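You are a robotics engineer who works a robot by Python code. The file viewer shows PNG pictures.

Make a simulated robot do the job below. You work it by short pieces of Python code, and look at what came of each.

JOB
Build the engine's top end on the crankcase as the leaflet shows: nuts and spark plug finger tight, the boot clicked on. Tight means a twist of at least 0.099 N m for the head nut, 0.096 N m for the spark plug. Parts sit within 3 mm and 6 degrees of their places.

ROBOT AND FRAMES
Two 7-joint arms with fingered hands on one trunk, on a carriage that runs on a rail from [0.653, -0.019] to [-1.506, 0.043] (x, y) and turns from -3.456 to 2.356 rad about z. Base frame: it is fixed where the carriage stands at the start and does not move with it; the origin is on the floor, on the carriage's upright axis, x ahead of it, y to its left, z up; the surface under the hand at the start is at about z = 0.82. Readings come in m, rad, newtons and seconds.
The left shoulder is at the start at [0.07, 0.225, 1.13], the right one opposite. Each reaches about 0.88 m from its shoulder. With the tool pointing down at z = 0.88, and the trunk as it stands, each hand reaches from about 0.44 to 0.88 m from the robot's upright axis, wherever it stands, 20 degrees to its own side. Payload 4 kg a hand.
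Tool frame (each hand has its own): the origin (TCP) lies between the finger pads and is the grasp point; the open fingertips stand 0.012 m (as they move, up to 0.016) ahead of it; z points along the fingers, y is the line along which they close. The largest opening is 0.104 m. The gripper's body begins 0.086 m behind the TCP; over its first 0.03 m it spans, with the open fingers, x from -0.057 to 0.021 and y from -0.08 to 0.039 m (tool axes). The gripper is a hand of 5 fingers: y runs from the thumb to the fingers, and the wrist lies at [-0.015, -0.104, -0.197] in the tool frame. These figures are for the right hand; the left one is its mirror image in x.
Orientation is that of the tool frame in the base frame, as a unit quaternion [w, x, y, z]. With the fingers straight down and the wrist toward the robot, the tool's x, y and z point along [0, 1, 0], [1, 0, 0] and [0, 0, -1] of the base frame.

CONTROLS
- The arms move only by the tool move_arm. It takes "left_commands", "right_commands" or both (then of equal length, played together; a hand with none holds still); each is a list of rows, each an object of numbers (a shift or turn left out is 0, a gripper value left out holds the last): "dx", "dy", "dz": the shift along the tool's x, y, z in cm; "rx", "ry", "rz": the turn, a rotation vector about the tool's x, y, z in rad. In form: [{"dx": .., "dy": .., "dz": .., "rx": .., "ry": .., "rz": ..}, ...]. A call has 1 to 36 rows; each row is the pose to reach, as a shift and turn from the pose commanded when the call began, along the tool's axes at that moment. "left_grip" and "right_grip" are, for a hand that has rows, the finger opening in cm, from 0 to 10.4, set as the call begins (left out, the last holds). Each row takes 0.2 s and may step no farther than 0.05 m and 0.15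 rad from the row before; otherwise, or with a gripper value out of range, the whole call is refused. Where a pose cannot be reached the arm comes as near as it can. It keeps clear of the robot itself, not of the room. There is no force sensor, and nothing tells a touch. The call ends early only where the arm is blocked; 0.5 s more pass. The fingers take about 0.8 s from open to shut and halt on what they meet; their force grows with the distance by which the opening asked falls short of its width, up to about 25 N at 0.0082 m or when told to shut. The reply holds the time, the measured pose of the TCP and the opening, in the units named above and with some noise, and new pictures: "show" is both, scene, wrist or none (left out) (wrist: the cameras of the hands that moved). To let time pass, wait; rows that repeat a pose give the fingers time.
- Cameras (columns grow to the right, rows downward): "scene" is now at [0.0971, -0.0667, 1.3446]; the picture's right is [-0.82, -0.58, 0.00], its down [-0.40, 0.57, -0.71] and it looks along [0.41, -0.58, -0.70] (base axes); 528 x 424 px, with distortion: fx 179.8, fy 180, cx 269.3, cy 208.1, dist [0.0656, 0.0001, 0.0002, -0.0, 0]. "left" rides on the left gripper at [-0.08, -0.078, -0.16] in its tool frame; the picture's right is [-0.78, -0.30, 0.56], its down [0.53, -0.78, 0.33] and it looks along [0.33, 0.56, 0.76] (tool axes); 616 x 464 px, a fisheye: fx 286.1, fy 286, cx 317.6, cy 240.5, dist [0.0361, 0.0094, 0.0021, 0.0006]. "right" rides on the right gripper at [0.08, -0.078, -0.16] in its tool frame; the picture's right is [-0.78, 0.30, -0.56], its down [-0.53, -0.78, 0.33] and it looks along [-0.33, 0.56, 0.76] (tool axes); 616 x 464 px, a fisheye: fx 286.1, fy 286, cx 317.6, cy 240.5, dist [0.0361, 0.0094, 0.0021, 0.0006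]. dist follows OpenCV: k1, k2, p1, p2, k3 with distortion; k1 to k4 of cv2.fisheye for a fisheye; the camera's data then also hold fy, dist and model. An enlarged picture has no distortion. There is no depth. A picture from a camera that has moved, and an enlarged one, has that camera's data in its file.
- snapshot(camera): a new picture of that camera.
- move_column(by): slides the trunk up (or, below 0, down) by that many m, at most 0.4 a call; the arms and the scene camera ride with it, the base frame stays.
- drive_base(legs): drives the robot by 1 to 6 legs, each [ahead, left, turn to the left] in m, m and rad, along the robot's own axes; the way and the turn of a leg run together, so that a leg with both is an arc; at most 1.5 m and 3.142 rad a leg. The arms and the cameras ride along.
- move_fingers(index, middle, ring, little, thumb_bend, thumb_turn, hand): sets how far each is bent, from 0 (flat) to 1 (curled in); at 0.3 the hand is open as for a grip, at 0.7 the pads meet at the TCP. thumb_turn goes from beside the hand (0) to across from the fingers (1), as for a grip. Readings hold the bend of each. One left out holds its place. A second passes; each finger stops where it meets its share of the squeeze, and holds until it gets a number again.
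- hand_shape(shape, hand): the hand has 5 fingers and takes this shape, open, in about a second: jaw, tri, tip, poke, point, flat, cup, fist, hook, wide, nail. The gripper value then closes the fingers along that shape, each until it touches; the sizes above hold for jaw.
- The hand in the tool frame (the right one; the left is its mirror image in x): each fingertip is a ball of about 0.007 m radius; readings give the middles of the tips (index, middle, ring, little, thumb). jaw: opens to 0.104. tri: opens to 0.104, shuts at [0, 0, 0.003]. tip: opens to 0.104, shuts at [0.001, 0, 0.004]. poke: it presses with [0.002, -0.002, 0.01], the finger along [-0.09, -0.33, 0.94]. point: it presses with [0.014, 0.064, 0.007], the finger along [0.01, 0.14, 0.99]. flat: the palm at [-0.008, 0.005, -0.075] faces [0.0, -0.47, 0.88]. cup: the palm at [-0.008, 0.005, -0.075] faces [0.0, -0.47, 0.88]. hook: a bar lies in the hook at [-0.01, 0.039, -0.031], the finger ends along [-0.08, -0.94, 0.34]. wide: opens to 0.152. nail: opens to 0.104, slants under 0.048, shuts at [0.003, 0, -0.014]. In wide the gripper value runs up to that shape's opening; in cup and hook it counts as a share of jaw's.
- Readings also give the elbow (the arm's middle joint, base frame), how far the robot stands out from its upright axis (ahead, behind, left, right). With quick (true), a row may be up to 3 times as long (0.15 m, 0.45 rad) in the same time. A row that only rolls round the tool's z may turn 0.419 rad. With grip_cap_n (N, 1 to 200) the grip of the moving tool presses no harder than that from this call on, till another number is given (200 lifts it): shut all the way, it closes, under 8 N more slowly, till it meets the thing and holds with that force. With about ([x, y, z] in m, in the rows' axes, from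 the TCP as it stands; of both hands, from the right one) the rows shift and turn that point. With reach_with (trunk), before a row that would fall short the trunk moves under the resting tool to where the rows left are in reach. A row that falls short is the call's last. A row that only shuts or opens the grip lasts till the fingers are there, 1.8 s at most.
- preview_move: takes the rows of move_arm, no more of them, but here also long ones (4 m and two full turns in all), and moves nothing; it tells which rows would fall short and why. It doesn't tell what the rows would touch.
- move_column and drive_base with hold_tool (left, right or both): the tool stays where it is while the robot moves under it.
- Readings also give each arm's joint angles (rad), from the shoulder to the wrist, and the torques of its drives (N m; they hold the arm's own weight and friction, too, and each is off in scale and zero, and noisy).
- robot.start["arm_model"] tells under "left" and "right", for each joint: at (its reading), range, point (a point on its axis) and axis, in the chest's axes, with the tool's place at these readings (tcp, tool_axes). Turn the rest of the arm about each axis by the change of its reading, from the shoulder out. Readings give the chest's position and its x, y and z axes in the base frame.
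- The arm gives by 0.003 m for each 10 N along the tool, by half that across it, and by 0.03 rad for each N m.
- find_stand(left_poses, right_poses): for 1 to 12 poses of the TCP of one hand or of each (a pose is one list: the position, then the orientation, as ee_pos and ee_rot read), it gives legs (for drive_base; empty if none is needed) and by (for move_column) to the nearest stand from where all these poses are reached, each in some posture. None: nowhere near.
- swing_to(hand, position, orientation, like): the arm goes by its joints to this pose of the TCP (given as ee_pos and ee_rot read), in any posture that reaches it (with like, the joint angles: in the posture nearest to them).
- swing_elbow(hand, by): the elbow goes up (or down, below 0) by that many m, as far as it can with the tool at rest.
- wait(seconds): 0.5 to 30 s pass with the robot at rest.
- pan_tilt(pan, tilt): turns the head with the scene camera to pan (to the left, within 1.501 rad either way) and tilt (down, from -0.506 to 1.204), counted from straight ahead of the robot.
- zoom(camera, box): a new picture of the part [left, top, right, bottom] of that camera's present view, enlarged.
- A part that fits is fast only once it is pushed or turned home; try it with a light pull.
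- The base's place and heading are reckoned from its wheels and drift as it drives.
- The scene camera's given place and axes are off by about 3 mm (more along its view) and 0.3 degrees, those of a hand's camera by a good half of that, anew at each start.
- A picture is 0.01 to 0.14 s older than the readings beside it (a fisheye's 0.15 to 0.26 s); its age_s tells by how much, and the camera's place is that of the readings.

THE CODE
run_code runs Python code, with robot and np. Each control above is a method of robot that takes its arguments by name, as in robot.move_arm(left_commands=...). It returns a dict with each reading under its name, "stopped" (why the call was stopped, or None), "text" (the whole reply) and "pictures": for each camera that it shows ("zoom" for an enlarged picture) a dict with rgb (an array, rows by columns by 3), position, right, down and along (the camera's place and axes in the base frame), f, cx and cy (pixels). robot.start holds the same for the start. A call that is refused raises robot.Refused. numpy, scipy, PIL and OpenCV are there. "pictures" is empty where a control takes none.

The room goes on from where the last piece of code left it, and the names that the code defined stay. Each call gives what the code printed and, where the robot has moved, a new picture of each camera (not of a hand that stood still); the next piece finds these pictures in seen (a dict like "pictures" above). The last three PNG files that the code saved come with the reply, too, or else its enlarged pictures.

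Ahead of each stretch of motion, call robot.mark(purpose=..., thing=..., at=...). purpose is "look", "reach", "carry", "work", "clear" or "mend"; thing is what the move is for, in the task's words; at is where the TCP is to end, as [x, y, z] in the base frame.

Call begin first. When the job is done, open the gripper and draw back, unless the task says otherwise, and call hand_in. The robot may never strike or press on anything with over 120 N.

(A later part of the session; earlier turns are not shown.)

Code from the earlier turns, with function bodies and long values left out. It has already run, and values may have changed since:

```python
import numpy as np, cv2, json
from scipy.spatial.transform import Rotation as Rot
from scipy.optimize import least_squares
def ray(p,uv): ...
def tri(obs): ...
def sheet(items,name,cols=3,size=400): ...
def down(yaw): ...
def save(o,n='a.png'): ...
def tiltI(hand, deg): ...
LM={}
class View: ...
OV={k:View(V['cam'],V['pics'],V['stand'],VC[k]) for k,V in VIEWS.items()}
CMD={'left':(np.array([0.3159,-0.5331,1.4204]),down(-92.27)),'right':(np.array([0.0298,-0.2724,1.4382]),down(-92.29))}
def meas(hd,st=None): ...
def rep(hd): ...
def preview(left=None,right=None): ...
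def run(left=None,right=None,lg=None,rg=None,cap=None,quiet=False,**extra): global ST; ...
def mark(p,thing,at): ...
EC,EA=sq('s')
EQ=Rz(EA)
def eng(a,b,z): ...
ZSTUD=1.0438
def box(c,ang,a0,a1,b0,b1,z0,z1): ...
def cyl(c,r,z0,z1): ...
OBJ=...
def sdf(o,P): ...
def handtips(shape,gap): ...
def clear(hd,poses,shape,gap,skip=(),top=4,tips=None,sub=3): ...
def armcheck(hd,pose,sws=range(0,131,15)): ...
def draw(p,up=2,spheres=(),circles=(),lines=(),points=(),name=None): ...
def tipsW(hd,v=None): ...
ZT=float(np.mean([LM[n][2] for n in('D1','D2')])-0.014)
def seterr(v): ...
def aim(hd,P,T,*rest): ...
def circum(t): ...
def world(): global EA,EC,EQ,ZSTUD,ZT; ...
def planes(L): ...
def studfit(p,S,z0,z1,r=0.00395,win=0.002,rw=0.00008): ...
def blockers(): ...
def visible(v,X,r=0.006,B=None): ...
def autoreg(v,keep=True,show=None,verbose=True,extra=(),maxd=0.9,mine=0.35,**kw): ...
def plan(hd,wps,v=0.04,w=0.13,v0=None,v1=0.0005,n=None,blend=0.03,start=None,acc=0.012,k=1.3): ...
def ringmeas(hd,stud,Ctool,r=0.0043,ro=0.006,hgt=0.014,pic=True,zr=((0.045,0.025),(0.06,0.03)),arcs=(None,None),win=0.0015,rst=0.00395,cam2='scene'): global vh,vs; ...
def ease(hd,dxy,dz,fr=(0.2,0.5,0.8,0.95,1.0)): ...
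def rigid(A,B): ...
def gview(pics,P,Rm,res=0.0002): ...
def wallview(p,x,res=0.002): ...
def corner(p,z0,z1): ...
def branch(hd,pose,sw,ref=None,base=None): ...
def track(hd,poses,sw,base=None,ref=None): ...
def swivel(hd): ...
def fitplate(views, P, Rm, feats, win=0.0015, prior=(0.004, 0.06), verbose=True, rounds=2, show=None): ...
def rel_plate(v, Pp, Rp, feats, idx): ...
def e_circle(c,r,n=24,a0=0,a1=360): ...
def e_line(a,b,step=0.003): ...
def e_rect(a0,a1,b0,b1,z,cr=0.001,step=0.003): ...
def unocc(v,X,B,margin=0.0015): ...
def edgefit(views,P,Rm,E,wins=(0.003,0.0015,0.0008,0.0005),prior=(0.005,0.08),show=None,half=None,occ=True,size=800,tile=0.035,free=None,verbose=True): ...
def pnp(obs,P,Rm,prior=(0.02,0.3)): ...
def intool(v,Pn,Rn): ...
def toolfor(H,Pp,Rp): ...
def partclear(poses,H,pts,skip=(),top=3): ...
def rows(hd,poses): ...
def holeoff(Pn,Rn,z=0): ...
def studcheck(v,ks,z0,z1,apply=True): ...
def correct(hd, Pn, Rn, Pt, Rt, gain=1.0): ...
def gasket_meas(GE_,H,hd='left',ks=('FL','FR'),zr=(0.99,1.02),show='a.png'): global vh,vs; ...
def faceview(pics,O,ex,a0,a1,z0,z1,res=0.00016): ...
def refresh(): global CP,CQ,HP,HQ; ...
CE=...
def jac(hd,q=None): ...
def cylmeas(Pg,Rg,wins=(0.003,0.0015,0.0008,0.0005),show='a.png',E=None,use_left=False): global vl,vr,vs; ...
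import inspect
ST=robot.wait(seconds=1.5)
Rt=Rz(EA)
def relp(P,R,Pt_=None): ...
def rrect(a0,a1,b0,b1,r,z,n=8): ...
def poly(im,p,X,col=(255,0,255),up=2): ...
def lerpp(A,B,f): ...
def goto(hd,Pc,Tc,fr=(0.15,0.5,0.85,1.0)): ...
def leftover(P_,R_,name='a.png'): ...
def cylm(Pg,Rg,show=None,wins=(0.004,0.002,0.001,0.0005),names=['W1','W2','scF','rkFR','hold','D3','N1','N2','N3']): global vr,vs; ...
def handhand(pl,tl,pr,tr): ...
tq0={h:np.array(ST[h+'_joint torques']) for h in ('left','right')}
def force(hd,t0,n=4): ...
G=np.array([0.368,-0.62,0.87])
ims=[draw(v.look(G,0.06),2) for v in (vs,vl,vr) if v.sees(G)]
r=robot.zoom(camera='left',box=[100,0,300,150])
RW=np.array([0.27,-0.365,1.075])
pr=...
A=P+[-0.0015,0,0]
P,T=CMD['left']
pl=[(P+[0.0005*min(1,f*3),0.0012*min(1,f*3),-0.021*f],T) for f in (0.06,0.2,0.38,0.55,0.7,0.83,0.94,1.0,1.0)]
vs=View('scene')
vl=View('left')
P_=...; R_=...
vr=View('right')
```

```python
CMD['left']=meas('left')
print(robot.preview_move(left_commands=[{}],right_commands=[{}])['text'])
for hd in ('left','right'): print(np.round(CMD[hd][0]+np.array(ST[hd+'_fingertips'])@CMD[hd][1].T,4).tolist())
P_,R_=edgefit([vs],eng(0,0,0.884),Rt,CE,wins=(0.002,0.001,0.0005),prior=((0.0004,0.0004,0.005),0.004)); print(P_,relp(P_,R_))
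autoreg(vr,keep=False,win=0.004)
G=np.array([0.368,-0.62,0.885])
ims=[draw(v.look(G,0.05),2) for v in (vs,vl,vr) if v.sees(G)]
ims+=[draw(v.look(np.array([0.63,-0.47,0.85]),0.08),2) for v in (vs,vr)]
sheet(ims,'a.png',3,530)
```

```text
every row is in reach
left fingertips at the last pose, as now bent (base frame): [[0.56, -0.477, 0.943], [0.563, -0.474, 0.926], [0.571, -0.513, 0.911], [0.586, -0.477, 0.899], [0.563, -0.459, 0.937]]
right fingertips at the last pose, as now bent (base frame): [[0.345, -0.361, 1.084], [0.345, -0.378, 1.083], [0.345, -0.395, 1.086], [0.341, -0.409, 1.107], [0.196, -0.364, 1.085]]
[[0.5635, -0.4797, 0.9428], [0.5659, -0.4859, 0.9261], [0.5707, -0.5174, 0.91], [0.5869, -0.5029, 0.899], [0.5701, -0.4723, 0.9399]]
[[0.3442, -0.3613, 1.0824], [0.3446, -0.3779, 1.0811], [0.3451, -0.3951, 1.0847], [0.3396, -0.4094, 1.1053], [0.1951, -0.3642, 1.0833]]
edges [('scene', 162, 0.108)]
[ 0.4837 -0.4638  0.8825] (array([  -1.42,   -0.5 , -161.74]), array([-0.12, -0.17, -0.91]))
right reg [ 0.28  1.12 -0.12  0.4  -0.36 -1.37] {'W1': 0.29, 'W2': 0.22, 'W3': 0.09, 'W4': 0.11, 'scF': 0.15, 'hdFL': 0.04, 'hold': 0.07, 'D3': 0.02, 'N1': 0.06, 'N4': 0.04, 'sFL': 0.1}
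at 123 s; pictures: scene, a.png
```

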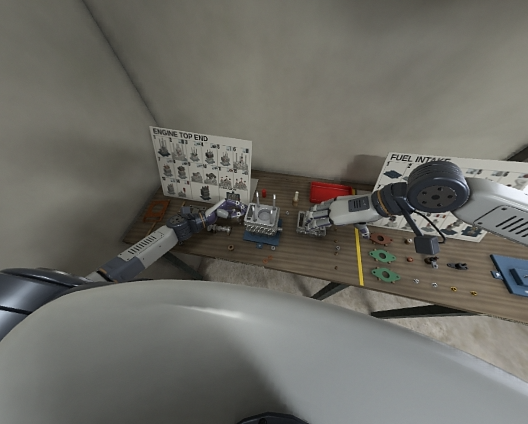

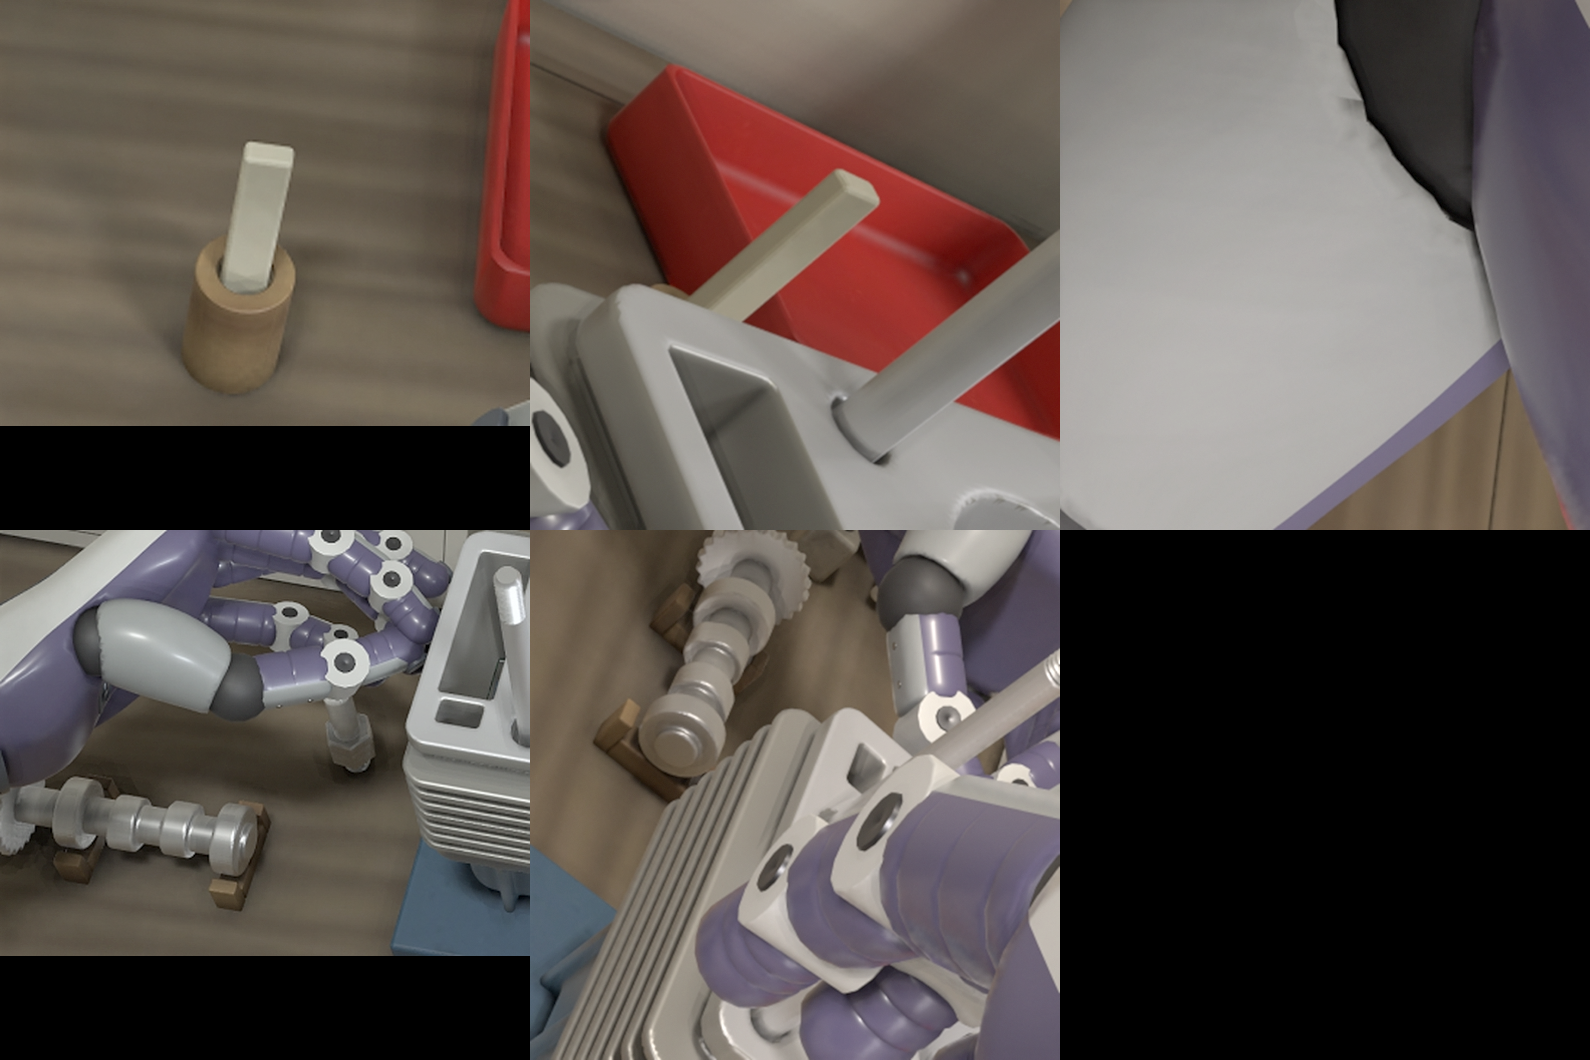

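```python
r=robot.snapshot(camera='scene')
vs=View('scene'); autoreg(vs,keep=False); vl=View('left'); autoreg(vl,keep=False,win=0.004,mine=0.3)
for v in (vs,vl,vr): studcheck(v,['FL','BL','BR','FR'],0.975,1.015,apply=False)
ps=vs.look(np.array([0.368,-0.62,0.885]),0.04); pl_=vl.look(np.array([0.368,-0.62,0.895]),0.035)
a=draw(ps,2); b=draw(pl_,2); print(a.shape,b.shape)
save(a,'a.png'); save(b,'b.png')
```

```text
scene reg [-0.27 -0.38 -0.29  0.04  0.01 -0.58] {'W1': 0.04, 'W2': 0.04, 'W3': 0.77, 'scF': 0.12, 'hold': 0.11, 'N1': 0.07, 'N2': 0.05, 'N4': 0.07}
left reg [-2.61 -0.35 -0.1   5.69 -1.34  0.04] {'W2': 0.07, 'W4': 0.84, 'scF': 0.08, 'hdBR': 0.25, 'N1': 0.15, 'N3': 0.39, 'N4': 0.63}
scene stud offsets {'FL': -0.16, 'BL': 0.08, 'BR': 0.04, 'FR': -0.22}
left stud offsets {'FL': -0.82, 'BL': -0.7, 'BR': -0.82, 'FR': -0.88}
right stud offsets {'FL': 0.1, 'BL': 0.72, 'BR': 0.6, 'FR': -0.1}
(out, A_, B_, step=0.01, lab=2, col=(0, 255, 255))
(850, 1056, 3) (1232, 1232, 3)
at 123 s; pictures: a.png, b.png
```

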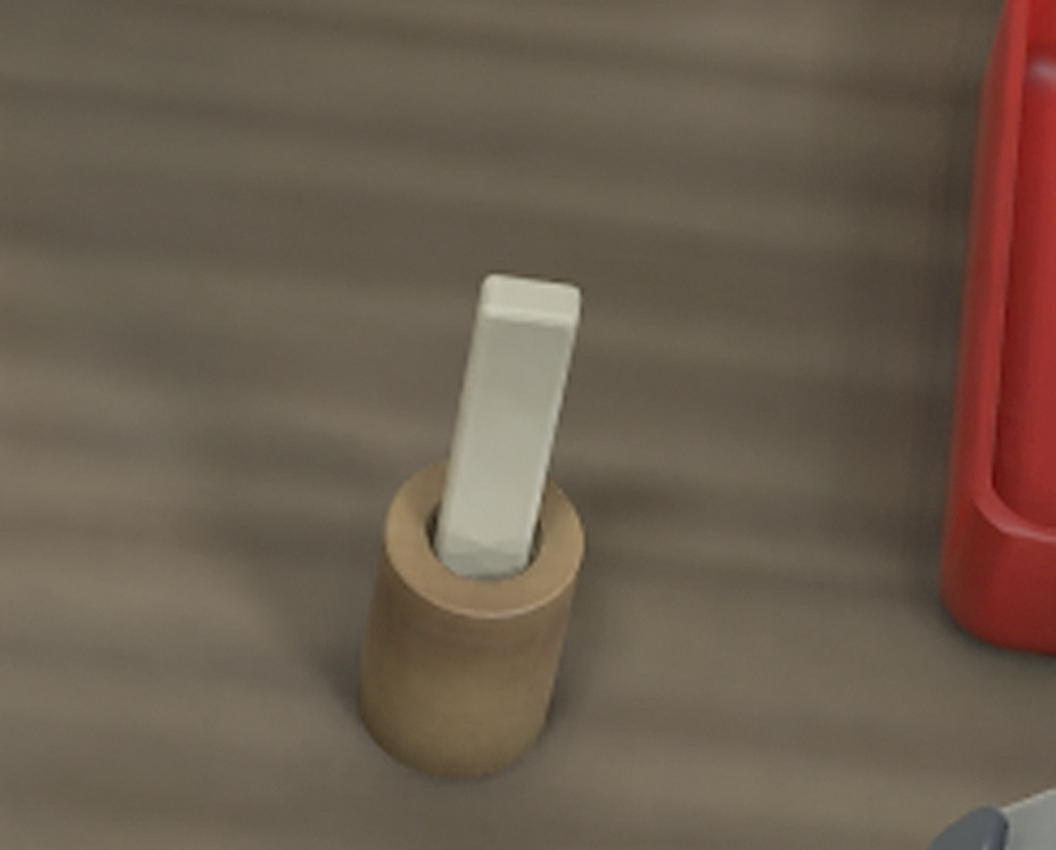

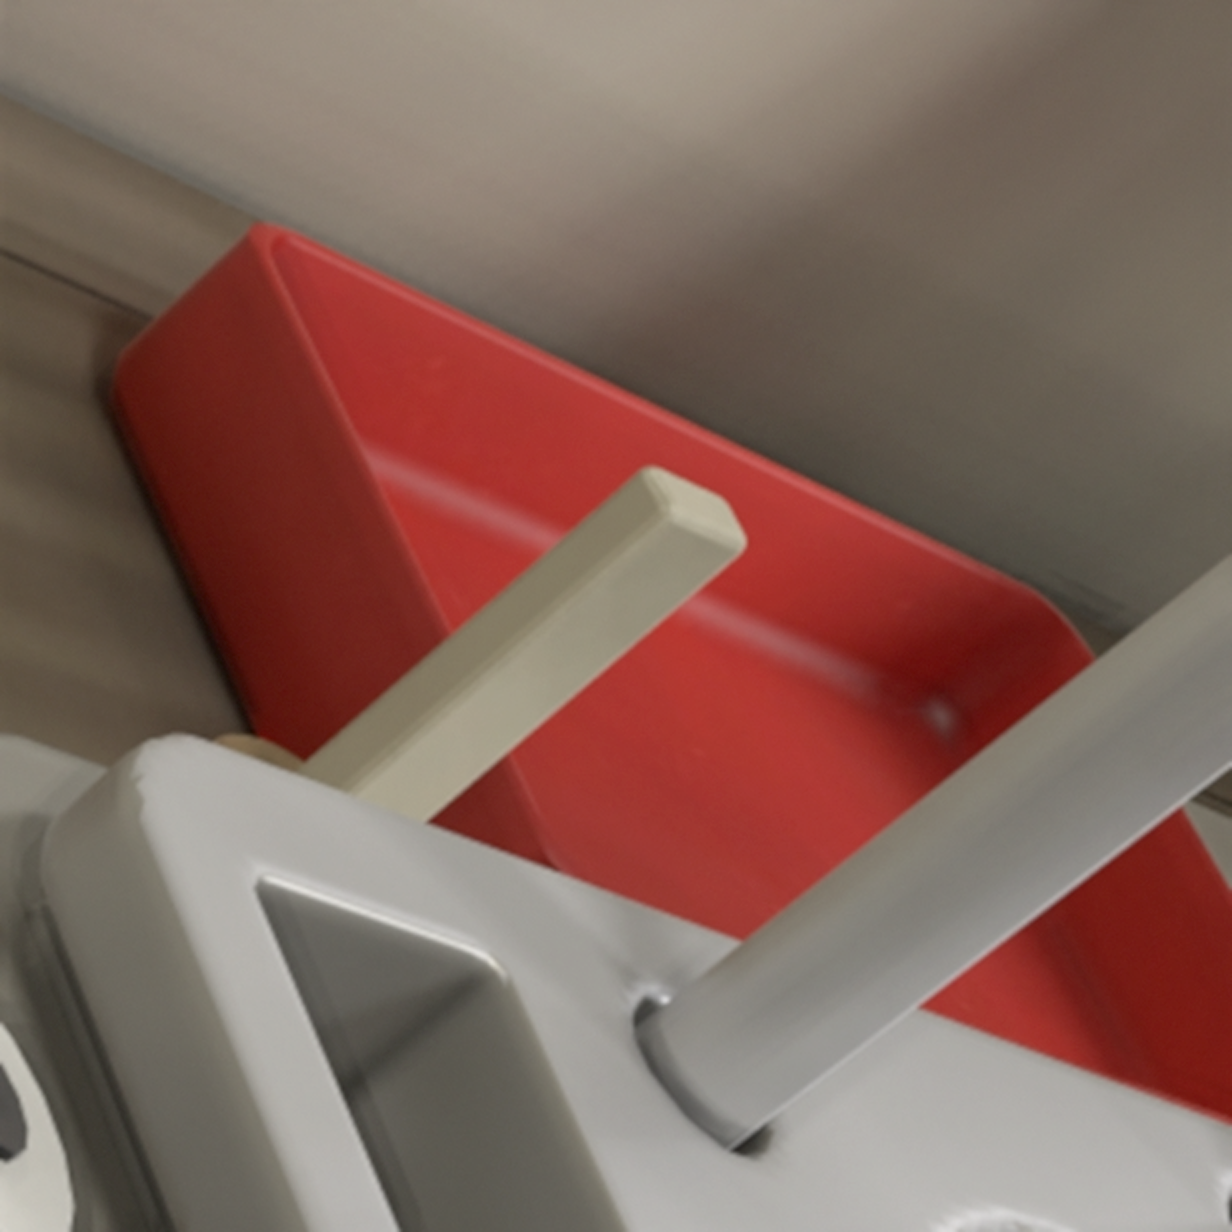

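```python
h=lambda u,v:((u+.5)/2-.5,(v+.5)/2-.5)
Cs=[]
for s_,l_ in (((482,274),(648,463)),((582,286),(727,497)),((578,326),(750,545)),((479,315),(668,516))):
    X,e=tri([(ps,h(*s_)),(pl_,h(*l_))]); Cs.append(X); print(X,e)
Cs=np.array(Cs); GT=Cs.mean(0); ax=(Cs[0]+Cs[3]-Cs[1]-Cs[2])/2; ay=(Cs[2]+Cs[3]-Cs[0]-Cs[1])/2
print(GT,np.linalg.norm(ax),np.linalg.norm(ay),np.degrees(np.arctan2(ax[1],ax[0])),np.degrees(np.arctan2(-ay[0],ay[1])))
def onz(p,uv,z):
    d=ray(p,uv); o=np.array(p['position']); return o+d*(z-o[2])/d[2]
for z in (0.855,0.86,0.865): print(z,onz(ps,h(485,540),z))
print(onz(ps,h(457,778),ZT),onz(ps,h(362,700),ZT),onz(ps,h(552,712),ZT))
for yaw in (-90,-110,-130):
    print(yaw); print(armcheck('left',(GT+[0,0,-0.01],down(yaw))))
```

```text
[ 0.3768 -0.6245  0.9094] [0.02, 0.02]
[ 0.364  -0.6248  0.9092] [0.12, 0.12]
[ 0.3641 -0.6188  0.9089] [0.32, 0.32]
[ 0.3767 -0.6186  0.9085] [0.12, 0.12]
[ 0.3704 -0.6217  0.909 ] 0.012680016828481286 0.005978568331439346 0.934259117423226 0.42696348125161115
0.855 [ 0.3699 -0.6225  0.855 ]
0.86 [ 0.3702 -0.6189  0.86  ]
0.865 [ 0.3705 -0.6152  0.865 ]
[ 0.3684 -0.6076  0.8191] [ 0.3826 -0.6187  0.8191] [ 0.3561 -0.6208  0.8191]
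-90
[(0, 0.2), (15, 0.33), (30, 0.45), (45, 0.55), (60, 0.61), (75, 0.64), (90, 0.63), (105, 0.56), (120, 0.33)]
-110
[(0, 0.23), (15, 0.38), (30, 0.51), (45, 0.61), (60, 0.68), (75, 0.72), (90, 0.71), (105, 0.57), (120, 0.33)]
-130
[(0, 0.25), (15, 0.4), (30, 0.53), (45, 0.64), (60, 0.71), (75, 0.75), (90, 0.75), (105, 0.59), (120, 0.34)]
at 123 s; pictures: none, as the robot has not moved
```

```python
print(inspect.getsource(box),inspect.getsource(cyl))
ZC=ZSTUD-0.160+0.070
for k in ('piston',): OBJ.pop(k,None)
OBJ['cylinder']=('box',eng(0.0095,0,ZC-0.0395),EQ,np.array([0.0595,0.05,0.0305]))
OBJ['cyltop']=('box',eng(0.014,0,ZC-0.005),EQ,np.array([0.056,0.042,0.005]))
for n in ('sFL','sBL','sBR','sFR'): pass
for lean in (0,5,8,12,16,20):
    Tg=down(-90+0.7)@tiltI('left',lean); Tp=down(-90+EA)@tiltI('left',lean)
    print(lean,clear('left',[(GT+[0,0,-0.006],Tg)],'tip',0.025,skip=('guide',),top=2),[clear('left',[(eng(0.0542,0.0288,ZC+z),Tp)],'tip',0.02,top=2,skip=('cyltop','cylinder')) for z in (0.016,0.024)])
```

```text
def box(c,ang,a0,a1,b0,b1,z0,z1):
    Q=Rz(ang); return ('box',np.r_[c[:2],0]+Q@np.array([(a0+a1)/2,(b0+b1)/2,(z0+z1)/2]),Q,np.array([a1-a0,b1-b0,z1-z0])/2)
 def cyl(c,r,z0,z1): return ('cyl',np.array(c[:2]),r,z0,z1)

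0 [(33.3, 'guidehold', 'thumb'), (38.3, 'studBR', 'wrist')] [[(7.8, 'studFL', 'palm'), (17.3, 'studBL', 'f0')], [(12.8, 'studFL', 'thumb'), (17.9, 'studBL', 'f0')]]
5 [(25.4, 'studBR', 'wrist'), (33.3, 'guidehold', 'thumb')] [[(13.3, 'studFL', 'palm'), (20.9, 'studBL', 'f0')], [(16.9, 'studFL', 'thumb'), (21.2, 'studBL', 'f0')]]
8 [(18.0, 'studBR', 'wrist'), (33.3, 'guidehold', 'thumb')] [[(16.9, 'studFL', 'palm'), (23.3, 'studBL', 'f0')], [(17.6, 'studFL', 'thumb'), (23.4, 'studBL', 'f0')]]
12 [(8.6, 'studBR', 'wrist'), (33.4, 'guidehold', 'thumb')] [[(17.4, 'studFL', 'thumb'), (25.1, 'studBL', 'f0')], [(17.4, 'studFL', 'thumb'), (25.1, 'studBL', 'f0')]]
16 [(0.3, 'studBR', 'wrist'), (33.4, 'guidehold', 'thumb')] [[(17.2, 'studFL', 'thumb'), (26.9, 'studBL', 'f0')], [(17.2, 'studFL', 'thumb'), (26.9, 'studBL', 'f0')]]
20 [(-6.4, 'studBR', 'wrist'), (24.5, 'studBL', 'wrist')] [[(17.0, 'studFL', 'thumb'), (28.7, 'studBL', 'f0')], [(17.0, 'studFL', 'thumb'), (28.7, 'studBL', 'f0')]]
at 123 s; pictures: none, as the robot has not moved
```

```python
CMD['right']=(CMD['right'][0]+[0.0005,0.0002,0.0015],CMD['right'][1])
Tg=down(-90+0.7)@tiltI('left',4); GH=GT+[0,-0.0015,0.04]
tl=lambda d: down(-90)@tiltI('left',d)
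path=plan('left',[(np.array([0.592,-0.468,0.965]),tl(73),0.02),(np.array([0.575,-0.485,1.095]),tl(35),0.06),(np.array([0.40,-0.60,1.085]),Tg,0.06),(GH,Tg)],v=0.042,w=0.13,v0=0.004)
print(len(path)); print(np.array([p[0] for p in path]))
print(clear('left',path[1:],'wide',0.025,top=6)); print(clear('left',path[3:],'wide',0.025,top=6))
print(min(handhand(p,handtips('wide',0.025),CMD['right'],handtips('wide',0.135)) for p in path))
print(preview(left=path))
```

```text
19
[[ 0.572  -0.4687  0.9437]
 [ 0.5848 -0.4684  0.9592]
 [ 0.5897 -0.4702  0.9814]
 [ 0.5867 -0.4733  1.0054]
 [ 0.5835 -0.4765  1.0297]
 [ 0.5792 -0.4804  1.0531]
 [ 0.5699 -0.4874  1.073 ]
 [ 0.5529 -0.4992  1.0874]
 [ 0.5236 -0.5188  1.0921]
 [ 0.4902 -0.5407  1.0902]
 [ 0.4567 -0.5627  1.0882]
 [ 0.424  -0.5844  1.0815]
 [ 0.3984 -0.6018  1.057 ]
 [ 0.3859 -0.611   1.0204]
 [ 0.3787 -0.6167  0.9869]
 [ 0.3737 -0.6206  0.9639]
 [ 0.3713 -0.6225  0.9531]
 [ 0.3706 -0.623   0.9499]
 [ 0.3704 -0.6232  0.949 ]]
[(20.6, 'cyltop', 'f0'), (23.7, 'cylinder', 'f1'), (26.1, 'guide', 'thumb'), (39.2, 'studBL', 'thumb'), (41.4, 'plug', 'f3'), (51.5, 'studBR', 'thumb')]
[(26.1, 'guide', 'thumb'), (39.2, 'studBL', 'thumb'), (45.3, 'cyltop', 'f1'), (51.5, 'studBR', 'thumb'), (51.9, 'cylinder', 'f2'), (56.2, 'studFL', 'thumb')]
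(np.float64(71.4), 'wrist', 'f3')
every row is in reach
left fingertips at the last pose, as now bent (base frame): [[0.363, -0.631, 0.947], [0.38, -0.628, 0.946], [0.398, -0.667, 0.949], [0.413, -0.631, 0.96], [0.369, -0.613, 0.949]]
at 123 s; pictures: scene
```

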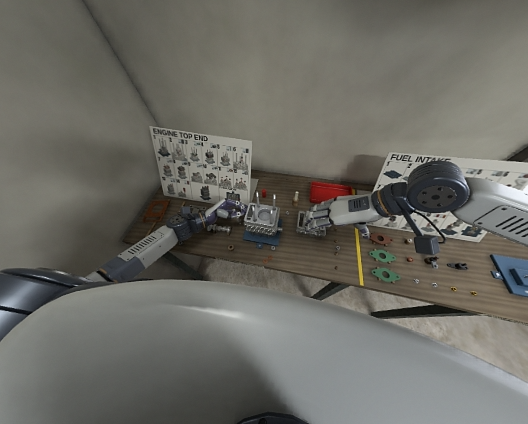

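```python
mark('reach','chain guide',GT+[0,0,-0.006])
ok=run(left=path,lg=2.5)
if ok:
    ST=robot.hand_shape(shape='tip',hand='left'); rep('left'); print(ST['left_fingertips'])
    vl=View('left'); autoreg(vl,keep=False,win=0.004,mine=0.3); seterr(vl)
    vs=View('scene'); autoreg(vs,keep=False)
    P_,R_=edgefit([vs],eng(0,0,0.884),Rt,CE,wins=(0.002,0.001,0.0005),prior=((0.0004,0.0004,0.005),0.004)); print(P_,relp(P_,R_))
    p=vl.look(GT+[0,0,-0.01],0.04); im=draw(p,2)
    poly(im,p,GT+np.array([[.0065,.003,0],[.0065,-.003,0],[-.0065,-.003,0],[-.0065,.003,0],[.0065,.003,0]])); save(im,'a.png')
```

```text
t 127.8
left at [ 0.37   -0.6231  0.9526] err mm [-0.4  0.1  3.6] rot mrad [-1.7  2.2 -4.1] gap 0.023 q [0.841, 0.216, -1.093, 1.475, 0.286, -1.353, 1.11] elbow [0.6681, -0.3493, 1.111] chest z 1.3287
  > left joints allow a turn about the tool's z of: [2.269, -1.396]
left at [ 0.37   -0.6231  0.9527] err mm [-0.4  0.1  3.7] rot mrad [-1.7  2.2 -4.1] gap 0.0934 q [0.841, 0.216, -1.093, 1.475, 0.286, -1.353, 1.11] elbow [0.6681, -0.3493, 1.111] chest z 1.3287
[[-0.0001, 0.0583, 0.0035], [0.0089, -0.0027, -0.0433], [0.0247, -0.007, -0.0531], [0.0358, -0.0083, -0.0566], [0.0, -0.0585, 0.0017]]
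left reg [ 0.55  0.04 -1.23 -0.22 -0.54 -0.92] {'W4': 0.13, 'hdFL': 0.07, 'hdBL': 0.14, 'hdBR': 0.09, 'hdFR': 0.13, 'hdP': 0.06, 'N2': 0.09, 'N3': 0.08}
left true [ 0.3697 -0.6222  0.9518] err mm [-0.71  0.98  2.81] rot [-4.6  1.7 -3.1]
scene reg [ 0.02  0.03 -0.06  0.06 -0.14 -0.16] {'W1': 0.03, 'W2': 0.05, 'scF': 0.08, 'hold': 0.04, 'N1': 0.04, 'N2': 0.01, 'N4': 0.04}
edges [('scene', 147, 0.1)]
[ 0.4847 -0.4639  0.8836] (array([  -0.38,   -0.56, -160.62]), array([-0.12, -0.07, -0.71]))
at 131 s; pictures: scene, left, a.png
```

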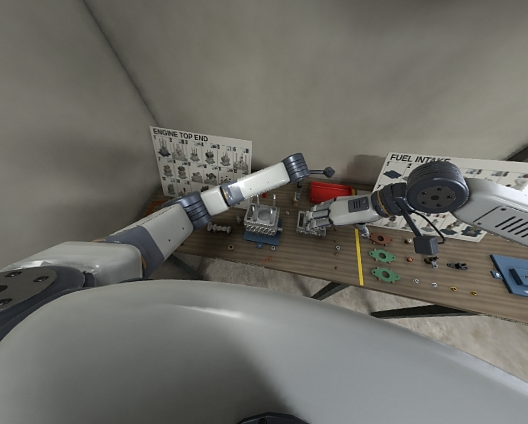

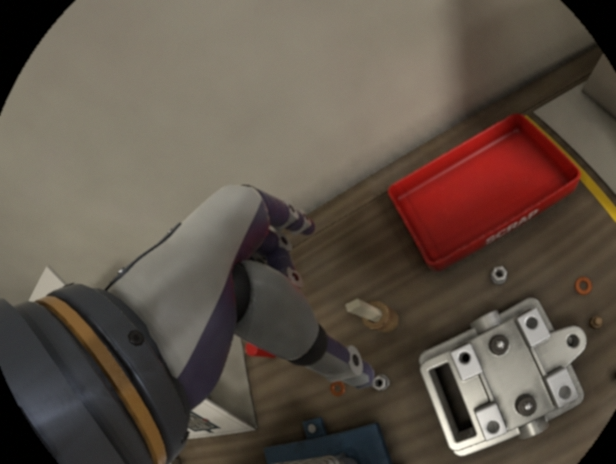

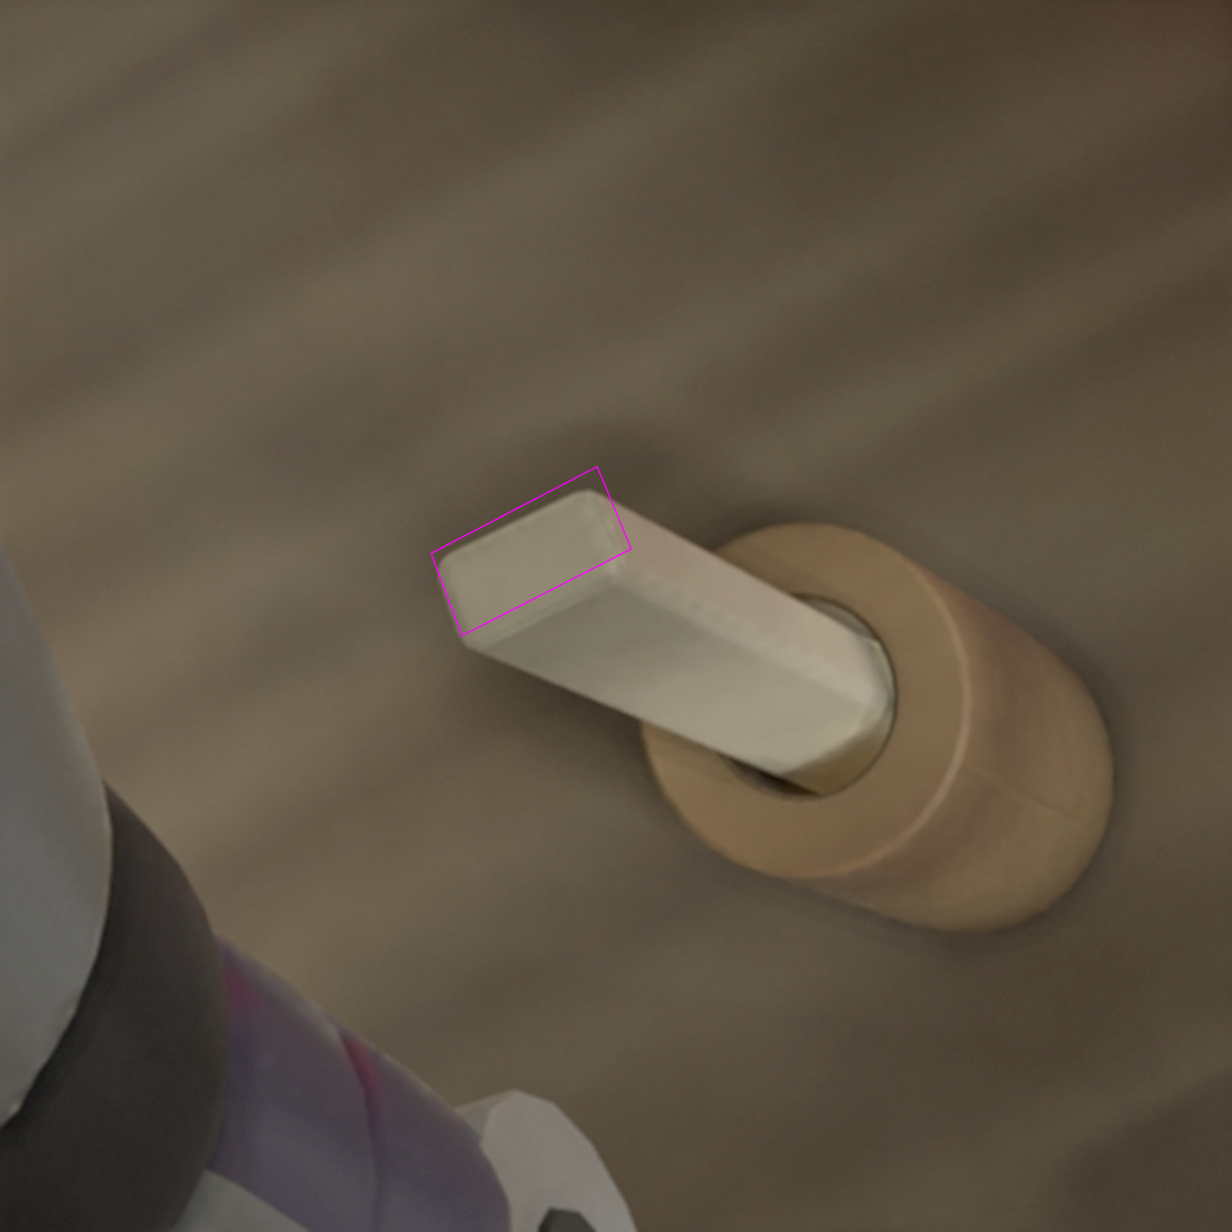

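```python
PC,RC=P_.copy(),R_.copy()
Cs=[]
for s_,l_,n_ in (((482,274),(648,463),(437,563)),((582,286),(727,497),(594,486)),((578,326),(750,545),(625,570)),((479,315),(668,516),(466,645))):
    X,e=tri([(ps,h(*s_)),(p,h(*n_))]); Cs.append(X); print(X,e)
Cs=np.array(Cs); GT2=Cs.mean(0); print(GT2)
def forearm(hd,P,T,E=None,r=0.05):
    W=P+T@np.array([0.015 if hd=='left' else -0.015,-0.104,-0.197]); E=np.array(ST[hd+'_elbow']) if E is None else np.array(E)
    pts=np.array([W+(E-W)*t for t in np.linspace(0,1,20)])
    return sorted((round(float(sdf(o,pts).min()-r)*1000),k) for k,o in OBJ.items())[:3]
print(forearm('left',*CMD['left']))
mark('reach','chain guide',GT+[0,0,-0.006])
ST=robot.swing_elbow(hand='left',by=0.08); rep('left'); print(forearm('left',*CMD['left']))
print(robot.preview_move(left_commands=[{}])['text']); print(np.round(CMD['left'][0]+np.array(ST['left_fingertips'])@CMD['left'][1].T,4).tolist())
```

```text
[ 0.3767 -0.6237  0.9099] [0.32, 0.32]
[ 0.3641 -0.6228  0.9113] [0.17, 0.17]
[ 0.3642 -0.6169  0.9109] [0.07, 0.07]
[ 0.3767 -0.6178  0.9094] [0.02, 0.02]
[ 0.3704 -0.6203  0.9104]
[(35, 'studFL'), (43, 'studBR'), (46, 'studBL')]
left at [ 0.3691 -0.6239  0.9509] err mm [-1.3 -0.7  1.9] rot mrad [-1.7  2.2 -4.1] gap 0.098 q [1.124, 0.295, -1.503, 1.473, 0.524, -1.23, 1.401] elbow [0.6889, -0.3885, 1.1877] chest z 1.3299
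[(57, 'studBR'), (67, 'studBL'), (71, 'studFL')]
every row is in reach
left fingertips at the last pose, as now bent (base frame): [[0.37, -0.68, 0.949], [0.382, -0.619, 0.997], [0.398, -0.615, 1.004], [0.41, -0.613, 1.01], [0.369, -0.563, 0.949]]
[[0.3716, -0.6806, 0.9477], [0.3824, -0.6195, 0.9952], [0.3995, -0.6156, 1.0021], [0.4109, -0.614, 1.0081], [0.3692, -0.5645, 0.9473]]
at 132 s; pictures: scene
```

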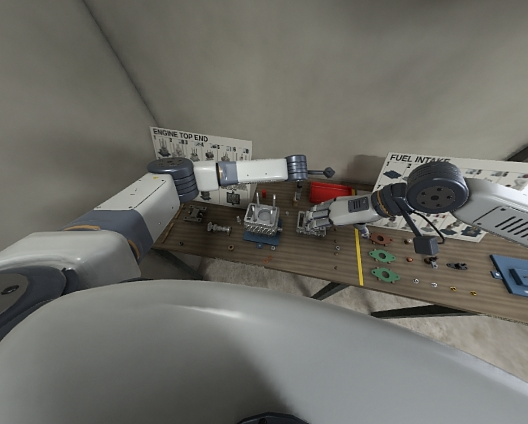

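```python
import re,ast
def sync(hd,apply=True):
    rng=np.random.default_rng(0); obs=[]; P0,T0=CMD[hd]
    for i in range(16):
        d=rng.uniform(-0.05,0.05,3); rv=np.array([0,0,0.0])
        t=robot.preview_move(**{hd+'_commands':[dict(dx=d[0]*100,dy=d[1]*100,dz=d[2]*100)]})['text']
        m=re.search(hd+r' fingertips at the last pose.*?: (\[\[.*\]\])',t)
        if m and 'every row is in reach' in t: obs.append((d,np.array(ast.literal_eval(m.group(1)))))
    tips=np.array(ST[hd+'_fingertips'])
    def res(x): 
        T=Rot.from_rotvec(x[3:6]).as_matrix()@T0
        return np.r_[np.concatenate([(P0+x[:3]+(d+tips+x[6:].reshape(5,3))@T.T-o).ravel() for d,o in obs])/0.0003,x[6:]/0.0005]
    s=least_squares(res,np.zeros(21),x_scale=1e-3); x=s.x
    print(hd,'sync',len(obs),np.round(x[:6]*1000,2),'rms',round(float(np.sqrt(np.mean(s.fun**2))),2))
    if apply: CMD[hd]=(P0+x[:3],Rot.from_rotvec(x[3:6]).as_matrix()@T0)
sync('left'); sync('right')
vl=View('left'); autoreg(vl,keep=False,win=0.004,mine=0.3); seterr(vl)
```

```text
left sync 16 [-1.16  0.79  1.72 -1.33  2.04 -0.  ] rms 0.96
right sync 16 [ 0.05 -0.1  -0.13 -2.41  2.58  3.5 ] rms 1.0
left reg [ 0.68  0.3  -1.16 -0.31 -0.11 -1.03] {'W3': 0.1, 'W4': 0.17, 'hdFL': 0.13, 'hdBL': 0.17, 'hdBR': 0.1, 'hdFR': 0.07, 'hdP': 0.09, 'N2': 0.03, 'N3': 0.09}
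left true [ 0.3696 -0.6223  0.9514] err mm [0.33 0.09 0.67] rot [-1.7 -0.7 -3.5]
at 134 s; pictures: scene, 2076_zoom.png, 2077_zoom.png, 2078_zoom.png
```

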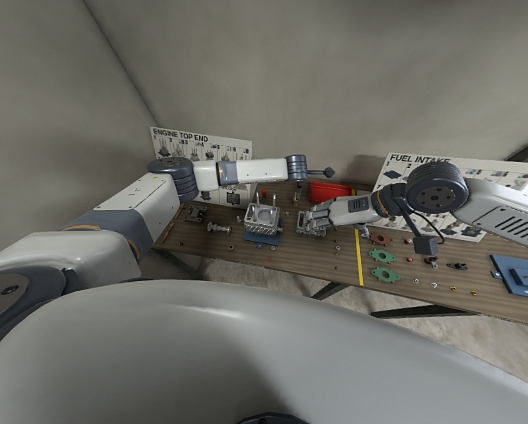

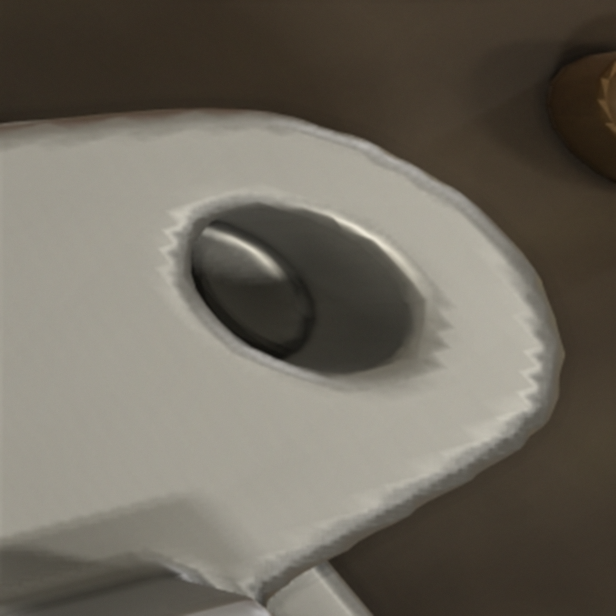

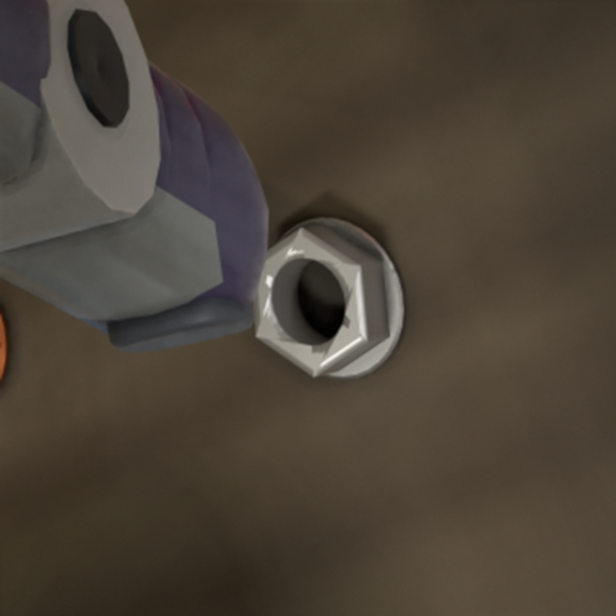

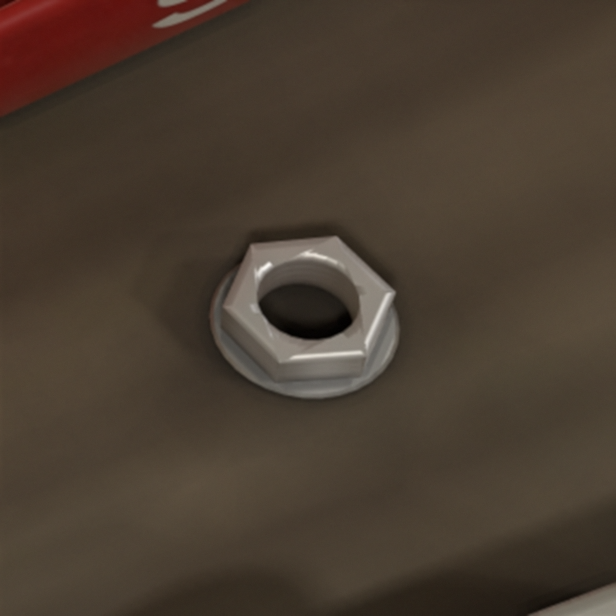

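```python
headpics=[vl.look(np.array([0.285,-0.518,0.85]),0.095),vl.look(np.array([0.245,-0.518,0.85]),0.05),vl.look(np.array([0.325,-0.518,0.85]),0.05)]
save(draw(headpics[0],2),'b.png')
Pg=np.array([GT2[0],-0.6208,0.9035])
path=plan('left',[aim('left',Pg,Tg)],v=0.018,v0=0.003,acc=0.006); print(len(path))
run(left=path+path[-1:],lg=2.4)
print(ST['left_fingertips'],forearm('left',*CMD['left']))
vl=View('left'); autoreg(vl,keep=False,win=0.004,mine=0.3); seterr(vl); print(tipsW('left',vl)[[0,4]])
vs=View('scene')
sheet([draw(v.look(GT2+[0,0,-0.005],0.03),2) for v in (vl,vs)],'a.png',2,800)
```

```text
6
t 139.0
left at [ 0.3718 -0.622   0.9036] err mm [ 1.7 -1.1  0.8] rot mrad [-3.1  1.5  2.3] gap 0.0238 q [1.047, 0.269, -1.518, 1.386, 0.452, -1.154, 1.421] elbow [0.6789, -0.3814, 1.1668] chest z 1.3298
  > left joints allow a turn about the tool's z of: [0.873, -1.396]
[[0.0004, 0.0159, 0.0035], [0.0088, -0.0041, -0.0472], [0.0244, -0.0065, -0.0559], [0.0364, -0.0071, -0.0619], [0.0001, -0.0189, 0.0024]] [(16, 'studBR'), (32, 'studBL'), (36, 'studFL')]
left reg [ 0.08 -0.24 -1.59 -0.54  0.52  0.05] {'W3': 0.09, 'W4': 0.3, 'hdFL': 0.16, 'hdBL': 0.11, 'hdBR': 0.08, 'hdFR': 0.08, 'hdP': 0.09, 'N2': 0.05, 'N3': 0.11}
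left true [ 0.3711 -0.6207  0.9029] err mm [1.04 0.21 0.04] rot [-2.1 -1.   0.6]
[[ 0.3716 -0.6366  0.8994]
 [ 0.3708 -0.6018  0.9005]]
at 139 s; pictures: scene, left, b.png, a.png
```

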